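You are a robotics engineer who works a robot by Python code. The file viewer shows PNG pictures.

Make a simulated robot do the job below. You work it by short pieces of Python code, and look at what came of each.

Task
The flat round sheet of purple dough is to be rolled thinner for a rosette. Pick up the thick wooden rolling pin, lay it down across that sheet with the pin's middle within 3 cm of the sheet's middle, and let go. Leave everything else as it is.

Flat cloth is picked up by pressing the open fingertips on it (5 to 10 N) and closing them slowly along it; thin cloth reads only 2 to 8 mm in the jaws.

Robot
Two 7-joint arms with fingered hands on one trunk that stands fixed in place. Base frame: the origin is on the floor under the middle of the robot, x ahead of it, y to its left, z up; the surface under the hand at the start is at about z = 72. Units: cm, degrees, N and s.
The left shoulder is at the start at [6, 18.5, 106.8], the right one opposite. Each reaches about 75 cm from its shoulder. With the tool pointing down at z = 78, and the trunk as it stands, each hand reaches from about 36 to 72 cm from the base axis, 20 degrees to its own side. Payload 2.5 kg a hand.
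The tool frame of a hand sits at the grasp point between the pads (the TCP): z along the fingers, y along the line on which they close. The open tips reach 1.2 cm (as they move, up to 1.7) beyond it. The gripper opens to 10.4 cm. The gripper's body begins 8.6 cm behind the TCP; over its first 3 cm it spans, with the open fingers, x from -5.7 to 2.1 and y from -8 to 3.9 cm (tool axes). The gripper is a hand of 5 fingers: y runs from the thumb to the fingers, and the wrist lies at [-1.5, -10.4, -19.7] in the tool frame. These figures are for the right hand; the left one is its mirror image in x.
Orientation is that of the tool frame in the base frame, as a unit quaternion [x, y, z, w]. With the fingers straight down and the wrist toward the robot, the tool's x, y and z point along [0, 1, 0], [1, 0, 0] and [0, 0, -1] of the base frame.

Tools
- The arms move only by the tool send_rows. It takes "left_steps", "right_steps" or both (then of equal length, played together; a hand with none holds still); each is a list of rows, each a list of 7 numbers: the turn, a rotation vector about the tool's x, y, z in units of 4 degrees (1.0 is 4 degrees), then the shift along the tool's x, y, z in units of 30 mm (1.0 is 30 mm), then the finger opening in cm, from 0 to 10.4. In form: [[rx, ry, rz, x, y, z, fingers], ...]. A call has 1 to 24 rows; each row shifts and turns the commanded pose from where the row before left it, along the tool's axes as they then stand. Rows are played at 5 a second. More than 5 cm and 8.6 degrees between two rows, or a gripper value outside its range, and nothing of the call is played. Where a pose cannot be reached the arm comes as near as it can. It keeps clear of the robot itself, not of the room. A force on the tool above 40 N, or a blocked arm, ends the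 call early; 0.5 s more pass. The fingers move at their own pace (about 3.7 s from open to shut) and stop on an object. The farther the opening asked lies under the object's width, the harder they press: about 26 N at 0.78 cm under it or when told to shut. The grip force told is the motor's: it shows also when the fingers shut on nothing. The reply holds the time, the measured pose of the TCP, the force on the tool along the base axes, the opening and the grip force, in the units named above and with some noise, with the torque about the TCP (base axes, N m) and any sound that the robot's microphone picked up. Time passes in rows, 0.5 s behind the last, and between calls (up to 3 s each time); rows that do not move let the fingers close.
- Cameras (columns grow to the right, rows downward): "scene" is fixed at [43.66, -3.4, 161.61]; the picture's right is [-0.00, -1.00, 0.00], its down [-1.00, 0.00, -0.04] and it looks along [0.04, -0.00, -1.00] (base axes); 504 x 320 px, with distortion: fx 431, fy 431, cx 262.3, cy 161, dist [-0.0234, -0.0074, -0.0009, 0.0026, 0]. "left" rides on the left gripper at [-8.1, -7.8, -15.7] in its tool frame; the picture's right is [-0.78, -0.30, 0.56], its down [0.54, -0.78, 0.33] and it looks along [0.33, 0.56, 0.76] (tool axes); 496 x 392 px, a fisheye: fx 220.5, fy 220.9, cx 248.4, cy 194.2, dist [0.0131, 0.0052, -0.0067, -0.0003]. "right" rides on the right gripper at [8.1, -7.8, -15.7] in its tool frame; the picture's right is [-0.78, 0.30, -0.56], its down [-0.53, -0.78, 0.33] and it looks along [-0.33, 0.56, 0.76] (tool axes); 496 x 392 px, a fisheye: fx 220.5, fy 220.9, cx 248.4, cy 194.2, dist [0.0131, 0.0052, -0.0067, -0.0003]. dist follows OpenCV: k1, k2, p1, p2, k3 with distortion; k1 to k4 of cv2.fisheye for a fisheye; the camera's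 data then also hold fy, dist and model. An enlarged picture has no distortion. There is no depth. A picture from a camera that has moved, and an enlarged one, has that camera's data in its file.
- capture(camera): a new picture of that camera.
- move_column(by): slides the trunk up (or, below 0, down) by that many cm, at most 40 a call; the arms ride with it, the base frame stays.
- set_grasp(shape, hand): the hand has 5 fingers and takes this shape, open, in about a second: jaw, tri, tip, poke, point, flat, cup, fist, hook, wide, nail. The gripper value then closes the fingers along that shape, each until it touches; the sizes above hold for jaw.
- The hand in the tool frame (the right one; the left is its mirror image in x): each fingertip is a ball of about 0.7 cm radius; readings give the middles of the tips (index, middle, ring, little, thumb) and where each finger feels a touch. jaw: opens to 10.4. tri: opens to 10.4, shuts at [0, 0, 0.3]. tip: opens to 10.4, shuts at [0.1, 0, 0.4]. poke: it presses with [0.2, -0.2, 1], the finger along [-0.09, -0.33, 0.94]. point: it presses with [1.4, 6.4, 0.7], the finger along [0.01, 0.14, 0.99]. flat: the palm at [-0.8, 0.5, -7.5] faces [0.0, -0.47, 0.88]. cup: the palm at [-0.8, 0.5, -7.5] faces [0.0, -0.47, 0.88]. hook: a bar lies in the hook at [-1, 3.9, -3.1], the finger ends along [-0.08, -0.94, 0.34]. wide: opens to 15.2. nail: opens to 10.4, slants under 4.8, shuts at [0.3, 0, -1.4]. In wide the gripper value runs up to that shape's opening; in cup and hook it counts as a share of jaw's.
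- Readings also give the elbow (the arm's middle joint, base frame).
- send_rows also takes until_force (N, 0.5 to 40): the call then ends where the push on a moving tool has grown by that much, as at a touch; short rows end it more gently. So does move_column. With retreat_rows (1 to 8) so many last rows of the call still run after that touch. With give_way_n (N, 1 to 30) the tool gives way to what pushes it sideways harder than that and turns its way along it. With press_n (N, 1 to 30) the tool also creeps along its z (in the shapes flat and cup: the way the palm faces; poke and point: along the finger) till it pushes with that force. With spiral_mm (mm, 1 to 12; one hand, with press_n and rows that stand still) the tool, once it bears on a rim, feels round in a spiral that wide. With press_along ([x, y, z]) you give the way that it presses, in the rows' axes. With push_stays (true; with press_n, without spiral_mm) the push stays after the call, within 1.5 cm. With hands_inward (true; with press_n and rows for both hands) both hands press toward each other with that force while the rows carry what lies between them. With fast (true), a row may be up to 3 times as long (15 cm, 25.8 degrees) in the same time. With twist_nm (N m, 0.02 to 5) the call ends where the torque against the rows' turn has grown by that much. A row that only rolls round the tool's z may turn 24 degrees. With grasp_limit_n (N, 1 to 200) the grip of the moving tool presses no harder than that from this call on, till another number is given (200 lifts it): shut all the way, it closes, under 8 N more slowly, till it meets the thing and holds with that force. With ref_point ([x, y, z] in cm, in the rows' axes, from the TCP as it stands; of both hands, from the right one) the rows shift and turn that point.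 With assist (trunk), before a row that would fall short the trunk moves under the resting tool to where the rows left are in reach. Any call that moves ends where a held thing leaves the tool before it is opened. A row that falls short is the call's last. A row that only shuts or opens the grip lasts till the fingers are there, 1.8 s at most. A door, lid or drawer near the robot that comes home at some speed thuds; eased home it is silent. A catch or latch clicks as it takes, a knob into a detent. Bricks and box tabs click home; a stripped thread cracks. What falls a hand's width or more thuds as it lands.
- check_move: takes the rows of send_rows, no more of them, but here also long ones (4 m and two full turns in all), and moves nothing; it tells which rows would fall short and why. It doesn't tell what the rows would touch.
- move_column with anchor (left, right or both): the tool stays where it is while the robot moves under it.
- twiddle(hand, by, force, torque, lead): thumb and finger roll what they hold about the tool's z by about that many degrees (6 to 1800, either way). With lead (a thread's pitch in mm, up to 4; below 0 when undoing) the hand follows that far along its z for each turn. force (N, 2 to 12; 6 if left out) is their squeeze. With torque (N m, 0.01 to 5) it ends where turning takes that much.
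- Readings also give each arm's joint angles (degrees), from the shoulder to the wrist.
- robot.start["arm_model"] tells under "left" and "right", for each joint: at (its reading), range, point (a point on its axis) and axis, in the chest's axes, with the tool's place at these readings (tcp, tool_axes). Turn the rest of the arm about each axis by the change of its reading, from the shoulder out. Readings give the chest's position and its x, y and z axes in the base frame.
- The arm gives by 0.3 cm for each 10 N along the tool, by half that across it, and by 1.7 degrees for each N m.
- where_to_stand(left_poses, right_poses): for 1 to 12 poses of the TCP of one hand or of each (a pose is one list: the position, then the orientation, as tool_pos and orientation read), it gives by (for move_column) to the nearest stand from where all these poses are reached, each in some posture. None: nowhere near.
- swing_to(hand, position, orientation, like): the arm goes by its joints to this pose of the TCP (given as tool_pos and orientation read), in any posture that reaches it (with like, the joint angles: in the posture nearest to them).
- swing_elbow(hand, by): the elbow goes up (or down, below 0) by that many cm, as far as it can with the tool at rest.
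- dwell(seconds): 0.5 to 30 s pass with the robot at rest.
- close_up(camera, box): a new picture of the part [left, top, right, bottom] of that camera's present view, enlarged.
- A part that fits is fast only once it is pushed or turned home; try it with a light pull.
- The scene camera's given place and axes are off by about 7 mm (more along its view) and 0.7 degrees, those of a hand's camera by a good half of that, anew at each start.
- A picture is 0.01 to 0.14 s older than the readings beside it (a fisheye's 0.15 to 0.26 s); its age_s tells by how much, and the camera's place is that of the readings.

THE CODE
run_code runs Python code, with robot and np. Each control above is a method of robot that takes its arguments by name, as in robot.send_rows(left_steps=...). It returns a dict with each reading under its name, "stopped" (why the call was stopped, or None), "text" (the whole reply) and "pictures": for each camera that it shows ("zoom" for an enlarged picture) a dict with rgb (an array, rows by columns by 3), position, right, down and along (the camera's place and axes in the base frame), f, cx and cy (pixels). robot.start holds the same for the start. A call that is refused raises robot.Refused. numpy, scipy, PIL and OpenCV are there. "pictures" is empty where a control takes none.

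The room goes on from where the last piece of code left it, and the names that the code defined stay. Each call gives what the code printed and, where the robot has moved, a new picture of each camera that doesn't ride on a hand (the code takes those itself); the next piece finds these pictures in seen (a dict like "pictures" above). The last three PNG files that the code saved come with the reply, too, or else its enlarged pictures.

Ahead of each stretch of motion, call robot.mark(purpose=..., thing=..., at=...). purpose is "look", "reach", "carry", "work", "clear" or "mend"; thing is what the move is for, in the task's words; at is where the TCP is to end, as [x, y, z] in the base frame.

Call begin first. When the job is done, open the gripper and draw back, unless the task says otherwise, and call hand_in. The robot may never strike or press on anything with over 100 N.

Request:
begin()

```text
The code runs in /workdir/runs/start0.
time: 0.0
left_tool_pos: [49.1, 16.35, 92.69]
left_orientation: [0.707, 0.707, -0.001, -0.002]
left_force: [0.4, -1.0, 0.8]
left_moment: [0.02, 0.01, -0.01]
left_opening: 10.37
left_grasp_force: 0.1
left_shape: jaw
left_fingertips: [[-0.56, 5.75, 0.33], [1.05, 5.9, 0.43], [2.82, 6.04, 0.04], [4.22, 5.66, -1.92], [-0.06, -5.89, 0.18]]
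left_joint angles: [52.0, 26.6, -22.9, 111.9, 32.7, -112.7, 32.1]
left_elbow: [26.49, 30.16, 93.16]
right_tool_pos: [45.24, -20.81, 102.11]
right_orientation: [0.707, 0.707, 0.0, 0.0]
right_force: [-0.3, -0.4, -0.7]
right_moment: [0.02, -0.02, 0.02]
right_opening: 10.37
right_grasp_force: 0.0
right_shape: jaw
right_fingertips: [[0.57, 5.89, 0.32], [-1.04, 5.85, 0.37], [-2.82, 5.97, 0.01], [-4.3, 5.66, -1.9], [-0.01, -5.87, 0.26]]
right_joint angles: [88.9, 55.6, -53.3, 112.9, -107.7, 101.1, -131.3]
right_elbow: [22.78, -40.07, 107.48]
trunk travel left (down, up): [-62.3, 22.7]
chest position: [0.33, -0.05, 106.7]
chest axes: [[1.0, -0.0002, -0.0039], [0.0002, 1.0, 0.0004], [0.0039, -0.0005, 1.0]]
at 0 s; pictures: scene
```

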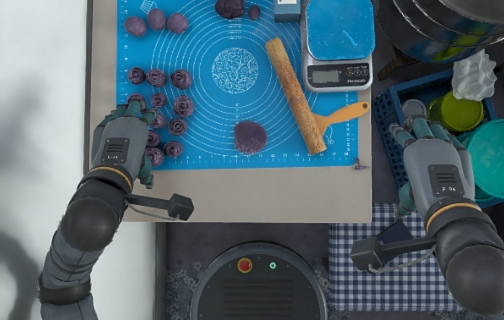

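```python
from PIL import Image
import cv2
def save(p,name,scale=1):
    im=Image.fromarray(p['rgb'])
    if scale!=1: im=im.resize((int(im.width*scale),int(im.height*scale)),Image.LANCZOS)
    im.save(name)
print(robot.start.keys())
s=robot.capture(camera='scene')
print(s['text'])
ps=s['pictures']['scene']
print({k:v for k,v in ps.items() if k!='rgb'})
save(ps,'scene.png',2.5)
z=robot.close_up(camera='scene',box=[215,20,385,180])
pz=z['pictures']['zoom']
print({k:v for k,v in pz.items() if k!='rgb'}, pz['rgb'].shape)
save(pz,'zoom.png')
r=robot.capture(camera='right')
pr=r['pictures']['right']
save(pr,'right.png',2)
print({k:v for k,v in pr.items() if k!='rgb'})
```

```text
dict_keys(['stopped', 'text', 'time', 'left_tool_pos', 'left_orientation', 'left_force', 'left_moment', 'left_opening', 'left_grasp_force', 'left_shape', 'left_fingertips', 'left_joint angles', 'left_elbow', 'right_tool_pos', 'right_orientation', 'right_force', 'right_moment', 'right_opening', 'right_grasp_force', 'right_shape', 'right_fingertips', 'right_joint angles', 'right_elbow', 'trunk travel left (down, up)', 'chest position', 'chest axes', 'pictures', 'arm_model'])
taken
{'position': array([ 43.66,  -3.4 , 161.61]), 'right': array([-2.0e-04, -1.0e+00,  3.2e-03]), 'down': array([-9.991e-01,  1.000e-04, -4.330e-02]), 'along': array([ 0.0433, -0.0032, -0.9991]), 'f': 431.0, 'cx': 262.3, 'cy': 161.0, 'fy': 431.0, 'dist': array([-0.0234, -0.0074, -0.0009,  0.0026,  0.    ]), 'model': 'radial', 'age_s': 0.076}
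{'position': array([ 43.66,  -3.4 , 161.61]), 'right': array([-2.0e-04, -1.0e+00,  3.2e-03]), 'down': array([-9.991e-01,  1.000e-04, -4.330e-02]), 'along': array([ 0.0433, -0.0032, -0.9991]), 'f': 857.0, 'cx': 177.1, 'cy': 280.9, 'age_s': 0.076} (319, 504, 3)
{'position': array([ 37.62, -12.68, 117.89]), 'right': array([ 0.2969, -0.7766,  0.5557]), 'down': array([-0.7763, -0.5351, -0.3332]), 'along': array([ 0.5561, -0.3325, -0.7617]), 'f': 220.5, 'cx': 248.4, 'cy': 194.2, 'fy': 220.9, 'dist': array([ 0.0131,  0.0052, -0.0067, -0.0003]), 'model': 'fisheye', 'age_s': 0.201}
at 0 s; pictures: scene.png, zoom.png, right.png
```

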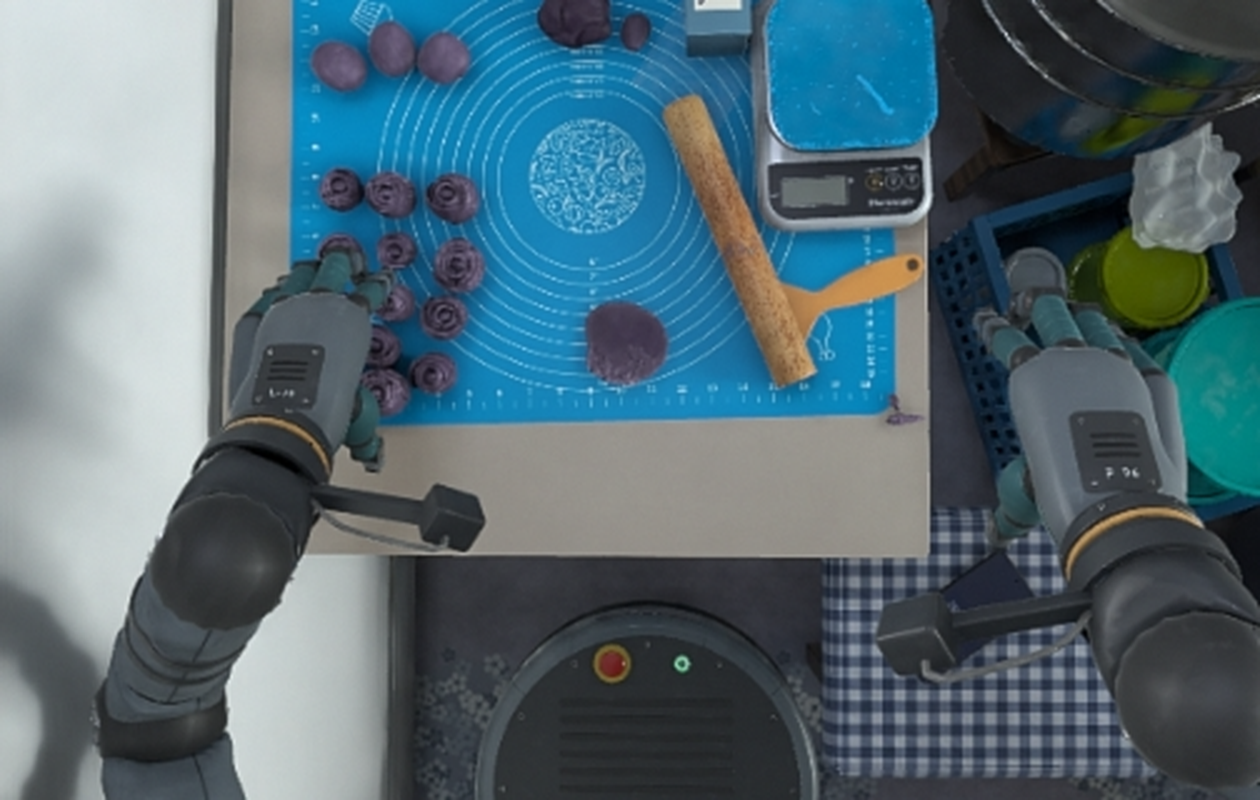

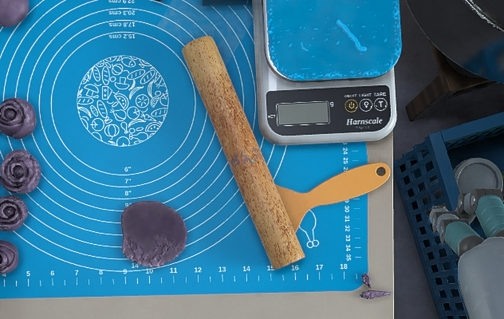

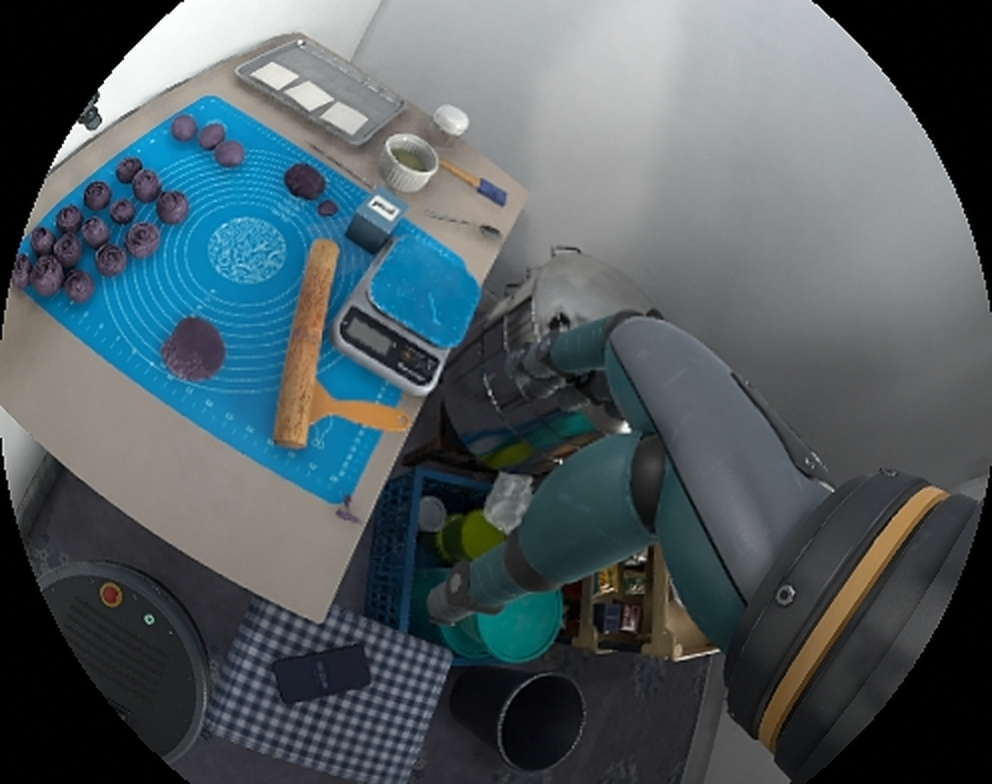

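```python
z1=robot.close_up(camera='scene',box=[280,90,380,170])['pictures']['zoom']; save(z1,'z1.png',2)
z2=robot.close_up(camera='right',box=[70,105,230,240])['pictures']['zoom']; save(z2,'z2.png',2)
l=robot.capture(camera='left')['pictures']['left']; save(l,'left.png',2)
for p in (z1,z2,l): print({k:v for k,v in p.items() if k!='rgb'},p['rgb'].shape)
```

```text
{'position': array([ 43.66,  -3.4 , 161.61]), 'right': array([-2.0e-04, -1.0e+00,  3.2e-03]), 'down': array([-9.991e-01,  1.000e-04, -4.330e-02]), 'along': array([ 0.0433, -0.0032, -0.9991]), 'f': 1717.7, 'cx': -17.7, 'cy': 282.8, 'age_s': 0.076} (319, 504, 3)
{'position': array([ 37.62, -12.68, 117.89]), 'right': array([ 0.2969, -0.7766,  0.5557]), 'down': array([-0.7763, -0.5351, -0.3332]), 'along': array([ 0.5561, -0.3325, -0.7617]), 'f': 480.6, 'cx': 536.1, 'cy': 316.7, 'age_s': 0.201} (496, 496, 3)
{'position': array([ 41.28,   8.28, 108.41]), 'right': array([-0.2962, -0.7765, -0.5562]), 'down': array([-0.7769,  0.5346, -0.3326]), 'along': array([ 0.5556,  0.3336, -0.7616]), 'f': 220.5, 'cx': 248.4, 'cy': 194.2, 'fy': 220.9, 'dist': array([ 0.0131,  0.0052, -0.0067, -0.0003]), 'model': 'fisheye', 'age_s': 0.248} (392, 496, 3)
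at 0 s; pictures: z1.png, z2.png, left.png
```

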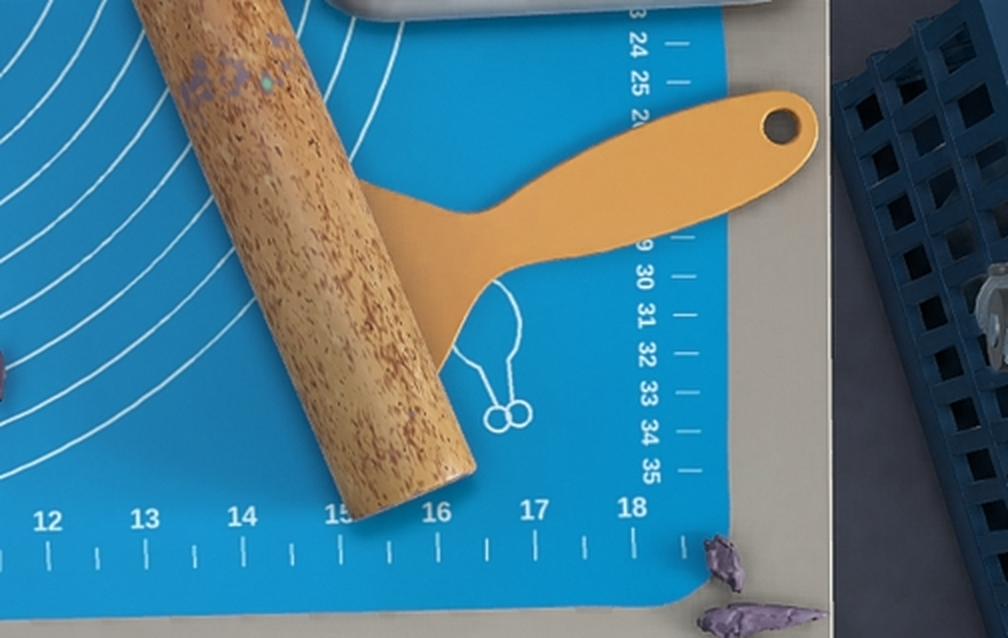

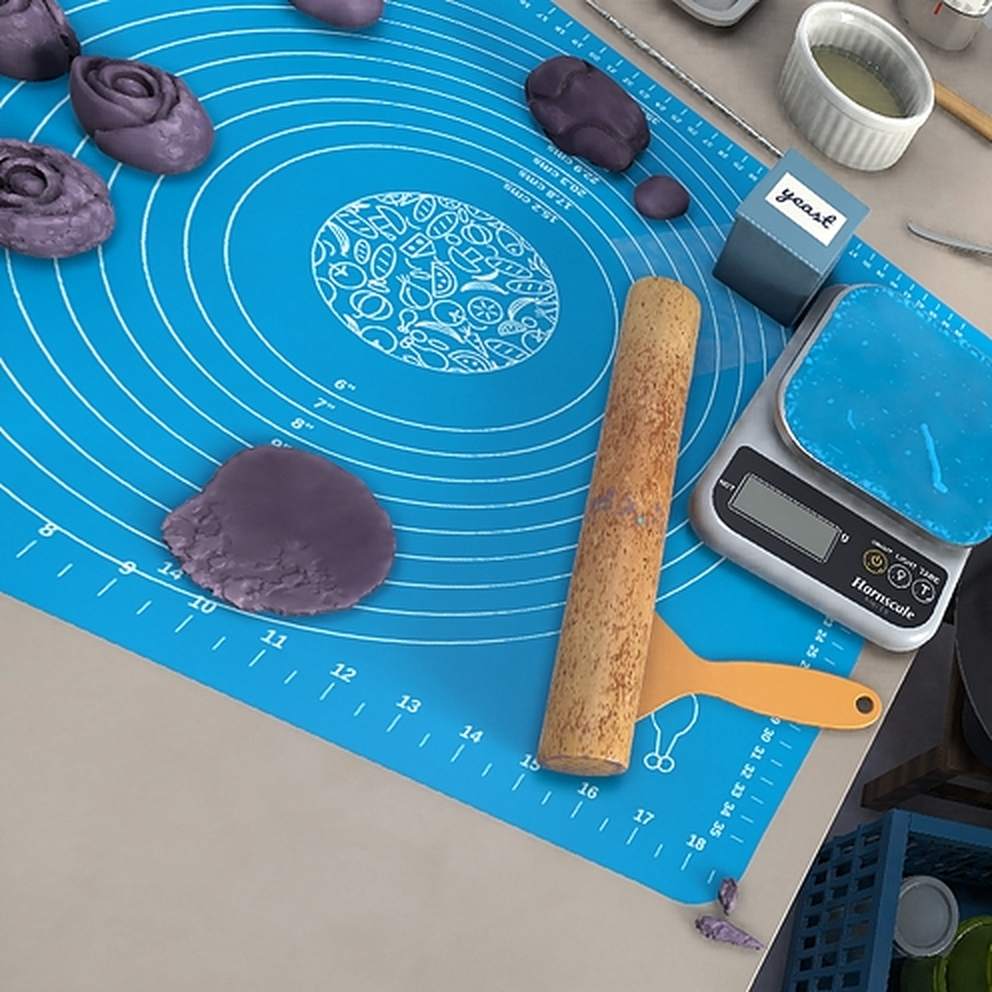

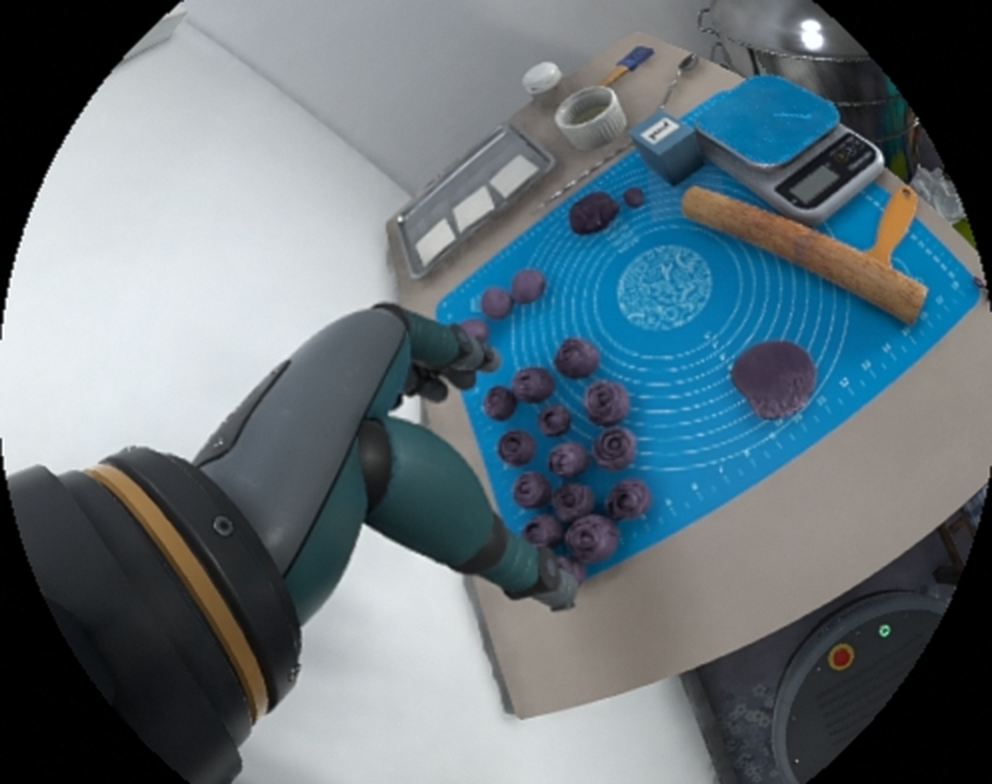

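```python
z3=robot.close_up(camera='left',box=[325,65,485,220])['pictures']['zoom']; save(z3,'z3.png',2)
z4=robot.close_up(camera='scene',box=[220,28,360,165])['pictures']['zoom']; save(z4,'z4.png',2.5)
z5=robot.close_up(camera='left',box=[400,90,480,170])['pictures']['zoom']; save(z5,'z5.png',2)
for p in (z3,z4,z5): print({k:v for k,v in p.items() if k!='rgb'},p['rgb'].shape)
```

```text
{'position': array([ 41.28,   8.28, 108.41]), 'right': array([-0.2962, -0.7765, -0.5562]), 'down': array([-0.7769,  0.5346, -0.3326]), 'along': array([ 0.5556,  0.3336, -0.7616]), 'f': 211.9, 'cx': 41.4, 'cy': 454.3, 'age_s': 0.248} (496, 496, 3)
{'position': array([ 43.66,  -3.4 , 161.61]), 'right': array([-2.0e-04, -1.0e+00,  3.2e-03]), 'down': array([-9.991e-01,  1.000e-04, -4.330e-02]), 'along': array([ 0.0433, -0.0032, -0.9991]), 'f': 1001.5, 'cx': 187.9, 'cy': 309.6, 'age_s': 0.076} (319, 504, 3)
{'position': array([ 41.28,   8.28, 108.41]), 'right': array([-0.2962, -0.7765, -0.5562]), 'down': array([-0.7769,  0.5346, -0.3326]), 'along': array([ 0.5556,  0.3336, -0.7616]), 'f': 246.2, 'cx': -32.3, 'cy': 528.0, 'age_s': 0.248} (496, 496, 3)
at 0 s; pictures: z3.png, z4.png, z5.png
```

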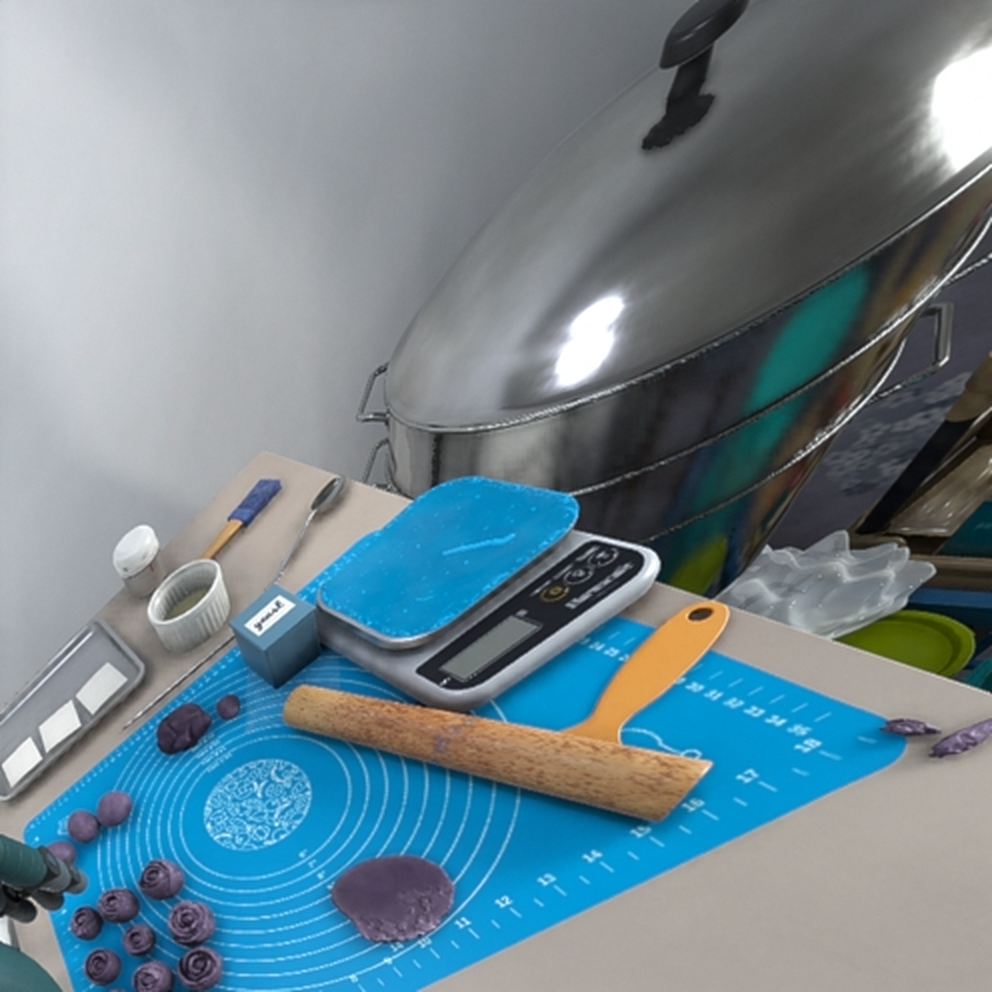

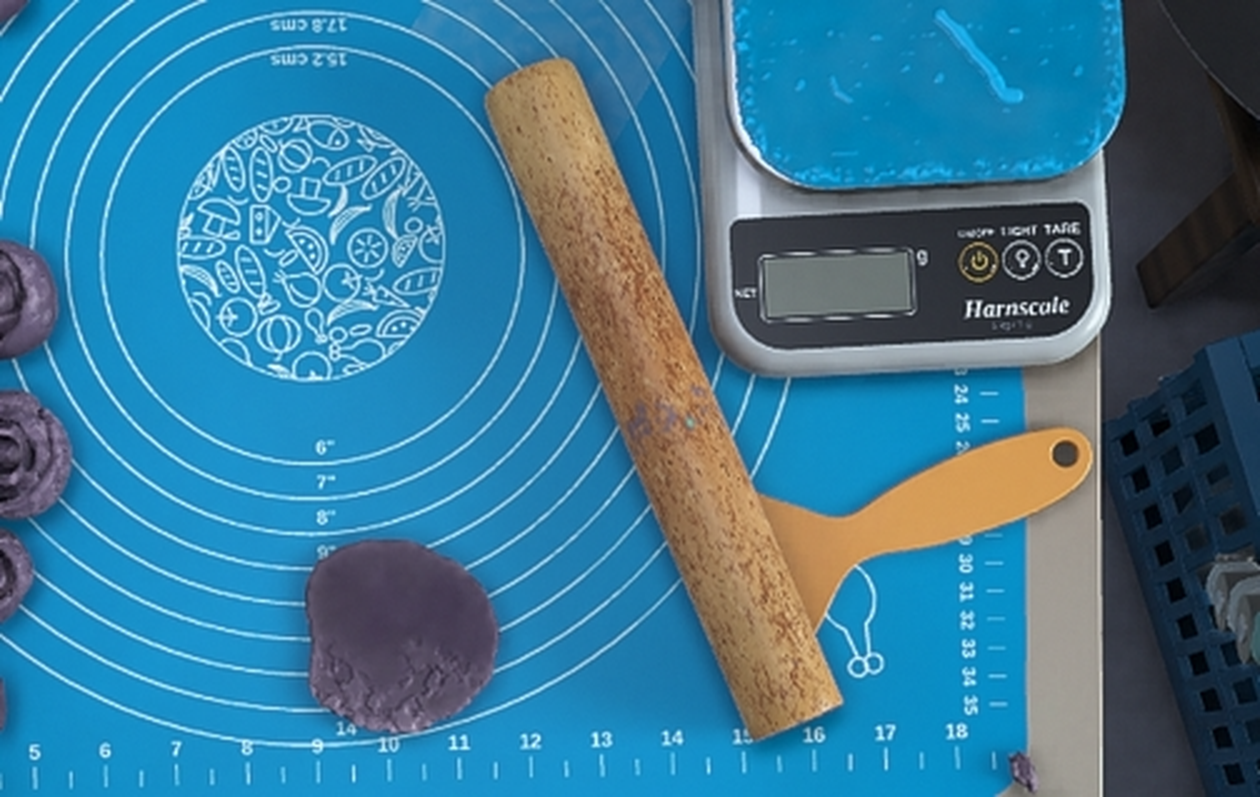

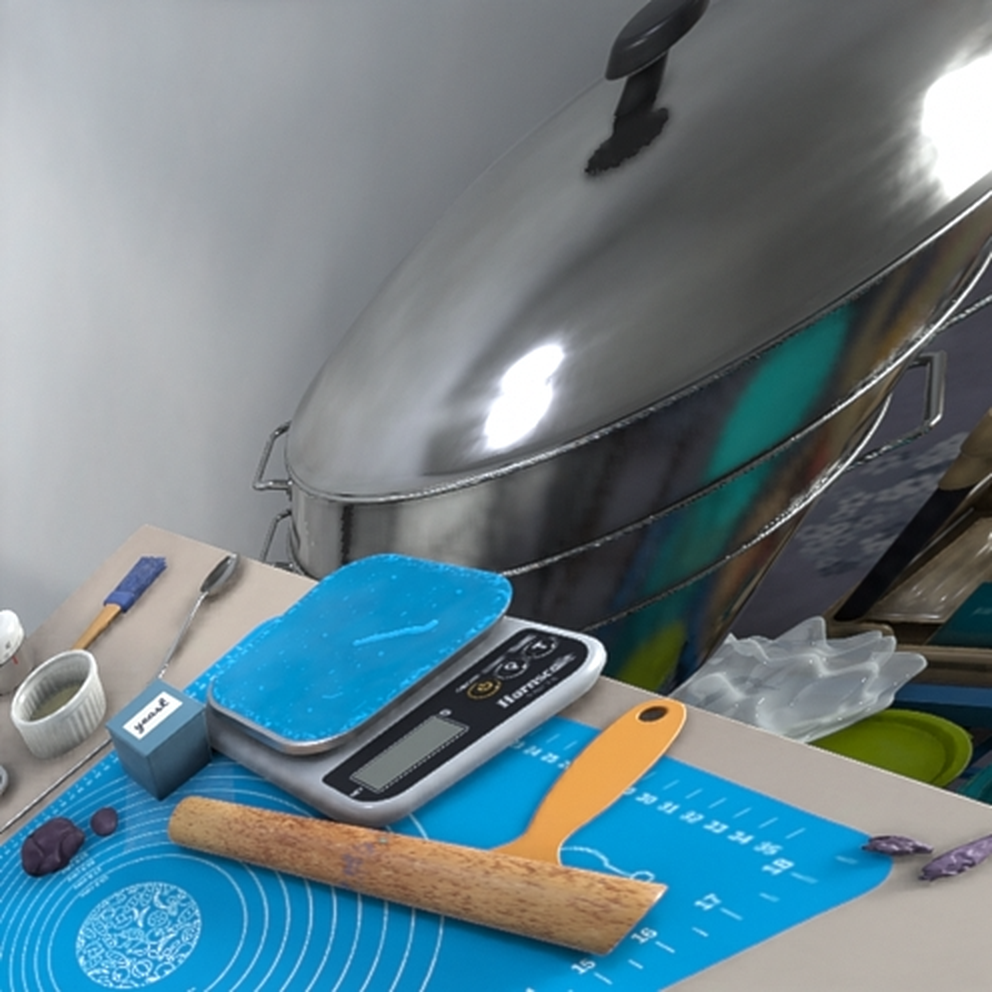

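```python
def ray(p,u,v,s=1):
    u=(u+0.5)/s-0.5; v=(v+0.5)/s-0.5
    d=p['right']*(u-p['cx'])/p['f']+p['down']*(v-p['cy'])/p['f']+p['along']
    return np.array(p['position'],float), d/np.linalg.norm(d)
def tri(rays):
    A=np.zeros((3,3));b=np.zeros(3)
    for o,d in rays:
        M=np.eye(3)-np.outer(d,d);A+=M;b+=M@o
    x=np.linalg.solve(A,b)
    return x.round(2),[round(float(np.linalg.norm(np.cross(x-o,d))),2) for o,d in rays]
def onz(r,z):
    o,d=r; return (o+d*(z-o[2])/d[2]).round(2)
P={'12':((530,742),(343,672),(493,911)),'17':((885,733),(643,818),(748,777)),'6':((325,447),(345,385),(302,856)),
'hole':((1065,454),(864,705),(701,613)),'dot':((690,422),(640,521),(449,724)),'power':((978,261),(877,561),(556,594)),
'lcd_bl':((764,319),(731,503),(459,680))}
for k,(a,b,c) in P.items():
    R=[ray(z4,*a,2.5),ray(z2,*b,2),ray(z3,*c,2)]
    print(k,tri(R),tri(R[1:]),[onz(r,72) for r in R])
print('pin ends')
for a in [(485,96),(566,57),(754,741),(843,703)]: print(onz(ray(z4,*a,2.5),73.8))
print('sheet',onz(ray(z4,401,636,2.5),72.5),onz(ray(z2,281,530,2),72.5),onz(ray(z3,393,898,2),72.5))
for a in [(307,630),(498,630),(400,540),(400,732)]: print(onz(ray(z4,*a,2.5),72.5))
print('scale corner',[onz(ray(z4,*a,2.5),73.5) for a in [(700,150),(708,310),(722,355),(760,376),(850,375)]])
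print('scraper',[onz(ray(z4,*a,2.5),72.5) for a in [(760,493),(840,517),(818,633)]])
```

```text
12 (array([48.95, -4.33, 71.4 ]), [1.52, 0.84, 0.78]) (array([49.04, -3.53, 71.48]), [0.21, 0.21]) [array([48.72, -5.82, 72.  ]), array([49.12, -3.64, 72.  ]), array([48.72, -3.33, 72.  ])]
17 (array([ 49.3 , -17.42,  71.51]), [1.23, 0.96, 0.3]) (array([ 49.16, -16.38,  72.52]), [0.06, 0.06]) [array([ 49.04, -18.55,  72.  ]), array([ 49.36, -16.43,  72.  ]), array([ 49.21, -16.72,  72.  ])]
6 (array([59.12,  2.79, 73.09]), [1.3, 0.61, 0.81]) (array([59.29,  3.52, 72.71]), [0.25, 0.25]) [array([59.36,  1.55, 72.  ]), array([59.91,  3.82, 72.  ]), array([59.36,  3.43, 72.  ])]
hole (array([ 59.43, -23.96,  71.88]), [1.2, 0.98, 0.24]) (array([ 59.02, -22.75,  72.96]), [0.09, 0.09]) [array([ 59.12, -25.12,  72.  ]), array([ 59.59, -22.97,  72.  ]), array([ 59.4 , -23.56,  72.  ])]
dot (array([60.22, -9.86, 75.09]), [1.55, 0.69, 0.95]) (array([60.58, -9.12, 74.87]), [0.22, 0.22]) [array([ 60.27, -11.6 ,  72.  ]), array([61.85, -8.91, 72.  ]), array([ 62.51, -10.65,  72.  ])]
power (array([ 65.92, -20.47,  73.9 ]), [1.19, 0.95, 0.37]) (array([ 65.5 , -19.48,  74.66]), [0.28, 0.28]) [array([ 66.14, -22.05,  72.  ]), array([ 67.57, -19.91,  72.  ]), array([ 67.04, -21.56,  72.  ])]
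lcd_bl (array([ 63.78, -12.68,  74.48]), [1.34, 0.81, 0.58]) (array([ 63.75, -11.91,  74.74]), [0.11, 0.11]) [array([ 64.02, -14.29,  72.  ]), array([ 65.55, -11.85,  72.  ]), array([ 65.43, -13.53,  72.  ])]
pin ends
[71.6 -4.2 73.8]
[73.01 -7.08 73.8 ]
[ 48.65 -13.64  73.8 ]
[ 49.99 -16.78  73.8 ]
sheet [52.48 -1.21 72.5 ] [52.79  1.32 72.5 ] [52.42  0.6  72.5 ]
[52.7   2.15 72.5 ]
[52.7  -4.67 72.5 ]
[55.93 -1.17 72.5 ]
[49.05 -1.17 72.5 ]
scale corner [array([ 69.75, -11.86,  73.5 ]), array([ 64.  , -12.12,  73.5 ]), array([ 62.39, -12.61,  73.5 ]), array([ 61.64, -13.96,  73.5 ]), array([ 61.68, -17.15,  73.5 ])]
scraper [array([ 57.62, -14.06,  72.5 ]), array([ 56.76, -16.92,  72.5 ]), array([ 52.59, -16.1 ,  72.5 ])]
at 0 s; pictures: none, as the robot has not moved
```

```python
from scipy.spatial.transform import Rotation as Rot, Slerp
import pprint
pprint.pprint(robot.start['arm_model'],width=160,compact=True)
def Rdown(yaw):
    a=np.radians(yaw); y=np.array([np.cos(a),np.sin(a),0]); z=np.array([0,0,-1.]); x=np.cross(y,z)
    return Rot.from_matrix(np.c_[x,y,z])
for hand,yaw in (('right',112.6),('right',-67.4),('left',-67.4)):
    q=list(Rdown(yaw).as_quat())
    poses=[[58,-9.6,73.7]+q,[58,-9.6,82]+q,[49.7,-0.3,74.2]+q,[49.7,-0.3,84]+q]
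    try:
        r=robot.where_to_stand(**{hand+'_poses':poses}); print(hand,yaw,r['text'])
    except Exception as e: print(hand,yaw,e)
```

```text
{'left': {'at': [52.0, 26.59, -22.9, 111.94, 32.68, -112.68, 32.07],
          'axis': [[0.0, -1.0, 0.0004], [0.6127, 0.0004, 0.7903], [-0.7068, -0.4473, 0.5481], [0.0875, -0.824, -0.5597], [-0.3871, 0.4896, -0.7813],
                   [-0.4219, -0.8475, -0.322], [-0.6072, 0.0004, 0.7945]],
          'point': [[5.59, 12.53, 0.01], [5.59, 18.55, 0.01], [11.31, 22.17, -4.43], [26.07, 29.93, -13.55], [31.07, 26.51, -7.72], [37.78, 18.02, 5.83],
                    [41.12, 18.01, 1.46]],
          'range': [[-66.0, 170.0], [-23.0, 147.0], [-147.0, 147.0], [2.0, 144.0], [-164.0, 164.0], [-115.0, 115.0], [-172.0, 172.0]],
          'slides': [False, False, False, False, False, False, False],
          'tcp': [48.36, 16.51, -13.83],
          'tool_axes': [[0.0, 1.0, -0.0005], [1.0, 0.0, 0.0068], [0.0068, -0.0005, -1.0]]},
 'right': {'at': [88.91, 55.62, -53.25, 112.86, -107.73, 101.05, -131.26],
           'axis': [[0.0, -1.0, 0.0004], [-0.0152, -0.0004, -0.9999], [0.5647, -0.8253, -0.0082], [-0.4815, -0.3375, 0.8089], [0.3983, 0.7378, 0.545],
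                    [-0.597, 0.6596, -0.4567], [0.6071, -0.0007, -0.7946]],
           'point': [[5.59, -12.43, 0.02], [5.59, -18.45, 0.03], [10.16, -25.14, -0.04], [22.17, -39.83, 0.98], [26.99, -34.98, 5.87], [33.89, -22.18, 15.32],
                     [37.23, -22.19, 10.95]],
           'range': [[-66.0, 170.0], [-23.0, 147.0], [-147.0, 147.0], [2.0, 144.0], [-164.0, 164.0], [-115.0, 115.0], [-172.0, 172.0]],
           'slides': [False, False, False, False, False, False, False],
           'tcp': [44.47, -20.7, -4.34],
           'tool_axes': [[0.0005, 1.0, -0.0005], [1.0, -0.0005, 0.0067], [0.0067, -0.0005, -1.0]]}}
right 112.6 by: None
right -67.4 by: None
left -67.4 by: None
at 0 s; pictures: scene
```

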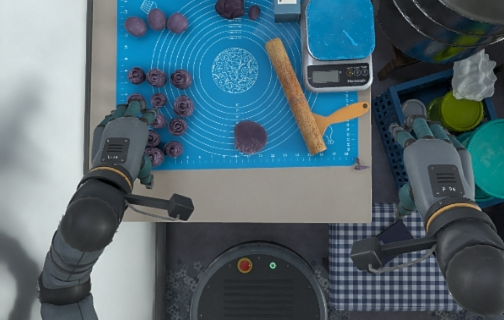

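```python
from scipy.optimize import least_squares
AM=robot.start['arm_model']
CP=np.array(robot.start['chest position']); CA=np.array(robot.start['chest axes']).T
def fk(hand,q,dz=0,full=False):
    m=AM[hand]; R=np.eye(3); t=np.zeros(3); pts=[]
    for i in range(7):
        a=np.array(m['axis'][i]);a=a/np.linalg.norm(a);p=np.array(m['point'][i])
        pts.append(R@p+t)
        Ri=Rot.from_rotvec(a*np.radians(q[i]-m['at'][i])).as_matrix()
        t=t+R@(p-Ri@p); R=R@Ri
    C=CP+np.array([0,0,dz])
    pos=C+CA@(R@np.array(m['tcp'])+t); Rt=CA@R@np.array(m['tool_axes']).T
    if full: return pos,Rot.from_matrix(Rt),[C+CA@p for p in pts]
    return pos,Rot.from_matrix(Rt)
def ik(hand,pos,R,q0,dz=0,w=0.002):
    rg=np.array(AM[hand]['range']); q0=np.clip(np.array(q0,float),rg[:,0]+.01,rg[:,1]-.01)
    def f(q):
        p,r=fk(hand,q,dz); return np.r_[p-pos,np.degrees((r*R.inv()).as_rotvec())*0.4,(q-q0)*w]
    s=least_squares(f,q0,bounds=(rg[:,0],rg[:,1]),max_nfev=60)
    return s.x,float(np.linalg.norm(s.fun[:6]))
for h in ('left','right'):
    p,r,pts=fk(h,AM[h]['at'],full=True); print(p.round(2),r.as_quat().round(3),np.round(pts,1).tolist())
pinc=np.array([60.95,-8.4,73.8]); ang=np.radians(22.6); U=np.array([np.cos(ang),np.sin(ang),0]); N=np.array([np.sin(ang),-np.cos(ang),0])
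for hand,yaw,a in (('right',112.6,-3),('right',-67.4,-3.6),('left',-67.4,-5.5)):
  for ty in (0,10,20,30):
    for tx in (-15,0,15):
        R=Rot.from_rotvec(U*np.radians(tx))*Rot.from_rotvec(N*np.radians(ty))*Rdown(yaw)
        pos=pinc+a*U
        r=robot.where_to_stand(**{hand+'_poses':[list(pos)+list(R.as_quat())]})
        q,e=ik(hand,pos,R,AM[hand]['at'],dz=-8)
        print(hand,yaw,'ty',ty,'tx',tx,'z',R.apply([0,0,1]).round(2),r['text'],q.round(0),round(e,2))
```

```text
[48.64 16.46 92.69] [0.707 0.707 0.001 0.001] [[5.9, 12.5, 106.7], [5.9, 18.5, 106.7], [11.6, 22.1, 102.2], [26.4, 29.9, 93.1], [31.4, 26.5, 98.9], [38.1, 18.0, 112.4], [41.5, 18.0, 108.0]]
[ 44.78 -20.76 102.18] [0.707 0.707 0.001 0.001] [[5.9, -12.5, 106.7], [5.9, -18.5, 106.7], [10.5, -25.2, 106.6], [22.5, -39.9, 107.6], [27.3, -35.0, 112.5], [34.3, -22.2, 121.9], [37.6, -22.3, 117.5]]
right 112.6 ty 0 tx -15 z [ 0.1  -0.24 -0.97] by: None [ 113.   20. -147.   96. -127.    7. -172.] 16.44
right 112.6 ty 0 tx 0 z [ 0.  0. -1.] by: None [  83.    6. -147.    2. -164.  -92. -117.] 7.24
right 112.6 ty 0 tx 15 z [-0.1   0.24 -0.97] by: None [  85.    7. -147.    7. -164.  -93. -117.] 5.58
right 112.6 ty 10 tx -15 z [ 0.26 -0.17 -0.95] by: None [ 111.   23. -147.   93. -137.    0. -172.] 13.47
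right 112.6 ty 10 tx 0 z [ 0.16  0.07 -0.98] by: None [  83.    6. -147.    2. -164.  -89. -124.] 4.87
right 112.6 ty 10 tx 15 z [ 0.06  0.3  -0.95] by: None [  85.    8. -146.    9. -164.  -89. -123.] 3.29
right 112.6 ty 20 tx -15 z [ 0.41 -0.09 -0.91] by: -10.0 [ 103.   20. -147.   59. -164.  -42. -145.] 7.99
right 112.6 ty 20 tx 0 z [ 0.32  0.13 -0.94] by: None [  82.    6. -147.    2. -164.  -86. -130.] 2.83
right 112.6 ty 20 tx 15 z [ 0.22  0.36 -0.91] by: None [  84.   10. -142.    9. -163.  -87. -129.] 1.21
right 112.6 ty 30 tx -15 z [ 0.55 -0.01 -0.84] by: -10.0 [ 107.   23. -147.   70. -164.  -30. -154.] 5.24
right 112.6 ty 30 tx 0 z [ 0.46  0.19 -0.87] by: -10.0 [ 101.   20. -147.   51. -164.  -54. -144.] 1.17
right 112.6 ty 30 tx 15 z [ 0.38  0.4  -0.84] by: None [  89.   19. -137.   31. -164.  -72. -140.] 0.01
right -67.4 ty 0 tx -15 z [ 0.1  -0.24 -0.97] by: -20.0 [  77.   -6.  -86.   42. -150.  106.  -69.] 0.0
right -67.4 ty 0 tx 0 z [ 0.  0. -1.] by: -10.0 [  79.    1.  -78.   46. -141.  103.  -73.] 0.0
right -67.4 ty 0 tx 15 z [-0.1   0.24 -0.97] by: -10.0 [  79.    6.  -72.   44. -131.   99.  -79.] 0.0
right -67.4 ty 10 tx -15 z [ 0.26 -0.17 -0.95] by: -20.0 [  73.    3.  -82.   61. -157.  108.  -61.] 0.0
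right -67.4 ty 10 tx 0 z [ 0.16  0.07 -0.98] by: -10.0 [  74.    9.  -75.   64. -147.  104.  -63.] 0.0
right -67.4 ty 10 tx 15 z [ 0.06  0.3  -0.95] by: -10.0 [  74.   14.  -68.   63. -136.   98.  -67.] 0.0
right -67.4 ty 20 tx -15 z [ 0.41 -0.09 -0.91] by: -20.0 [  69.   10.  -81.   75. -164.  107.  -53.] 0.0
right -67.4 ty 20 tx 0 z [ 0.32  0.13 -0.94] by: -10.0 [  68.   15.  -72.   77. -155.  102.  -56.] 0.0
right -67.4 ty 20 tx 15 z [ 0.22  0.36 -0.91] by: -10.0 [  68.   20.  -65.   77. -143.   96.  -58.] 0.0
right -67.4 ty 30 tx -15 z [ 0.55 -0.01 -0.84] by: -10.0 [  71.   16.  -89.   84. -164.  103.  -41.] 0.0
right -67.4 ty 30 tx 0 z [ 0.46  0.19 -0.87] by: -10.0 [  62.   19.  -69.   87. -164.   99.  -49.] 0.0
right -67.4 ty 30 tx 15 z [ 0.38  0.4  -0.84] by: -10.0 [  61.   24.  -61.   87. -151.   93.  -51.] 0.0
left -67.4 ty 0 tx -15 z [ 0.1  -0.24 -0.97] by: -10.0 [ 55.  -6. -27.  55.  53. -67. -43.] 0.0
left -67.4 ty 0 tx 0 z [ 0.  0. -1.] by: None [ 67. -14. -29.  36.  45. -73. -40.] 0.01
left -67.4 ty 0 tx 15 z [-0.1   0.24 -0.97] by: None [ 82. -23. -40.   9.  50. -70. -41.] 1.66
left -67.4 ty 10 tx -15 z [ 0.26 -0.17 -0.95] by: -10.0 [ 51.  -2. -36.  67.  48. -61. -35.] 0.0
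left -67.4 ty 10 tx 0 z [ 0.16  0.07 -0.98] by: -10.0 [ 61.  -9. -39.  53.  41. -71. -33.] 0.0
left -67.4 ty 10 tx 15 z [ 0.06  0.3  -0.95] by: None [ 81. -23. -52.  15.  54. -68. -39.] 0.1
left -67.4 ty 20 tx -15 z [ 0.41 -0.09 -0.91] by: -20.0 [ 50.   3. -46.  76.  39. -54. -25.] 0.0
left -67.4 ty 20 tx 0 z [ 0.32  0.13 -0.94] by: -10.0 [ 59.  -5. -47.  64.  36. -68. -26.] 0.0
left -67.4 ty 20 tx 15 z [ 0.22  0.36 -0.91] by: None [ 69. -18. -46.  41.  32. -75. -32.] 0.0
left -67.4 ty 30 tx -15 z [ 0.55 -0.01 -0.84] by: -10.0 [ 50.   6. -56.  82.  26. -50. -13.] 0.0
left -67.4 ty 30 tx 0 z [ 0.46  0.19 -0.87] by: -10.0 [ 58.  -2. -56.  72.  28. -65. -19.] 0.0
left -67.4 ty 30 tx 15 z [ 0.38  0.4  -0.84] by: -10.0 [ 65. -13. -55.  54.  28. -74. -27.] 0.0
at 0 s; pictures: scene
```

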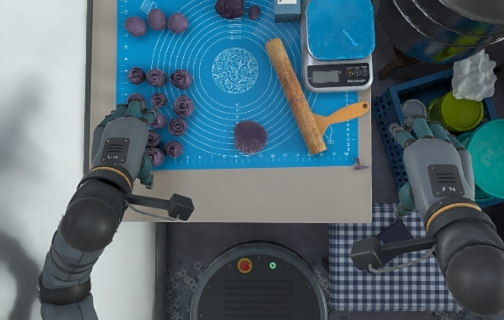

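```python
def rows_from(p0,R0,way):
    rows=[];p=np.array(p0,float);R=R0
    for pn,Rn,g in way:
        rv=np.degrees((R.inv()*Rn).as_rotvec())/4; sh=R.inv().apply(np.array(pn)-p)/3
        rows.append([float(x) for x in (*rv,*sh,g)]); p=np.array(pn,float);R=Rn
    return rows
def pose(r,h): return np.array(r[h+'_tool_pos'],float),Rot.from_quat(r[h+'_orientation'])
def Rg(ty,tx,yaw=-67.4):
    a=np.radians(yaw+90);U=np.array([np.cos(a),np.sin(a),0]); N=np.array([np.sin(a),-np.cos(a),0])
    return Rot.from_rotvec(U*np.radians(tx))*Rot.from_rotvec(N*np.radians(ty))*Rdown(yaw)
for h in ('left','right'):
  p0,R0=pose(robot.start,h)
  for ty,tx in ((10,0),(15,0),(20,0),(10,-8),(15,-8)):
    R=Rg(ty,tx); g=pinc-3.4*U+[0,0,.3]; pl=np.array([52.6,0.9,74.7])-3.4*U
    way=[(g+[0,0,8],R,6),(g,R,6),(g+[0,0,5],R,3),(pl+[0,0,4],R,3),(pl,R,3),(pl+[0,0,10],R,6)]
    r=robot.check_move(**{h+'_steps':rows_from(p0,R0,way)})
    print(h,ty,tx,r['text'],ik(h,g,R,AM[h]['at'])[0].round(0))
```

```text
left 10 0 every row is in reach
left fingertips at the last pose, as now bent (base frame): [[51.1, -5.9, 84.3], [52.7, -5.3, 84.5], [54.2, -4.8, 85.2], [55.2, -4.1, 87.4], [47.1, 5.2, 84.5]] [ 61. -14. -34.  32.  41. -57. -47.]
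left 15 0 every row is in reach
left fingertips at the last pose, as now bent (base frame): [[51.1, -5.9, 84.3], [52.7, -5.3, 84.6], [54.2, -4.8, 85.5], [54.9, -4.2, 87.7], [47.1, 5.2, 84.5]] [ 57. -11. -41.  42.  39. -56. -41.]
left 20 0 every row is in reach
left fingertips at the last pose, as now bent (base frame): [[51.2, -5.8, 84.2], [52.7, -5.3, 84.7], [54.1, -4.8, 85.7], [54.7, -4.3, 88.0], [47.2, 5.2, 84.5]] [ 55.  -8. -47.  49.  36. -54. -36.]
left 10 -8 every row is in reach
left fingertips at the last pose, as now bent (base frame): [[51.1, -5.9, 85.1], [52.7, -5.3, 85.4], [54.1, -4.7, 86.1], [55.0, -3.7, 88.1], [47.2, 5.1, 83.7]] [ 54.  -8. -34.  43.  46. -54. -48.]
left 15 -8 every row is in reach
left fingertips at the last pose, as now bent (base frame): [[51.1, -5.9, 85.1], [52.7, -5.3, 85.4], [54.1, -4.7, 86.3], [54.7, -3.7, 88.4], [47.2, 5.1, 83.7]] [ 51.  -6. -40.  51.  43. -51. -42.]
right 10 0 every row is in reach
right fingertips at the last pose, as now bent (base frame): [[52.2, -5.5, 84.6], [50.7, -6.2, 84.2], [49.1, -6.9, 84.3], [47.4, -7.4, 85.9], [47.1, 5.1, 84.6]] [  67.    6.  -77.   56. -152.   93.  -61.]
right 15 0 every row is in reach
right fingertips at the last pose, as now bent (base frame): [[52.2, -5.5, 84.6], [50.7, -6.2, 84.1], [49.1, -6.8, 84.0], [47.3, -7.4, 85.5], [47.1, 5.1, 84.6]] [  64.   10.  -76.   63. -156.   93.  -56.]
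right 20 0 every row is in reach
right fingertips at the last pose, as now bent (base frame): [[52.2, -5.5, 84.7], [50.8, -6.1, 84.0], [49.2, -6.8, 83.8], [47.2, -7.4, 85.1], [47.2, 5.1, 84.6]] [  61.   13.  -75.   69. -160.   92.  -52.]
right 10 -8 every row is in reach
right fingertips at the last pose, as now bent (base frame): [[52.2, -5.4, 85.4], [50.7, -6.2, 85.0], [49.1, -6.9, 85.1], [47.2, -7.2, 86.7], [47.2, 5.0, 83.7]] [  67.    3.  -82.   53. -157.   96.  -58.]
right 15 -8 every row is in reach
right fingertips at the last pose, as now bent (base frame): [[52.2, -5.4, 85.4], [50.8, -6.2, 84.9], [49.1, -6.9, 84.9], [47.2, -7.3, 86.3], [47.2, 5.0, 83.7]] [  64.    6.  -81.   60. -161.   96.  -54.]
at 0 s; pictures: scene
```

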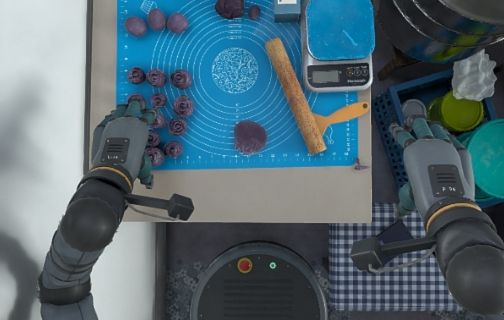

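```python
a1=robot.close_up(camera='right',box=[75,152,120,197])['pictures']['zoom']; save(a1,'a1.png',2)
a2=robot.close_up(camera='right',box=[135,150,205,220])['pictures']['zoom']; save(a2,'a2.png',2)
a3=robot.close_up(camera='scene',box=[270,72,354,126])['pictures']['zoom']; save(a3,'a3.png',2)
```

```text
at 0 s; pictures: a1.png, a2.png, a3.png
```

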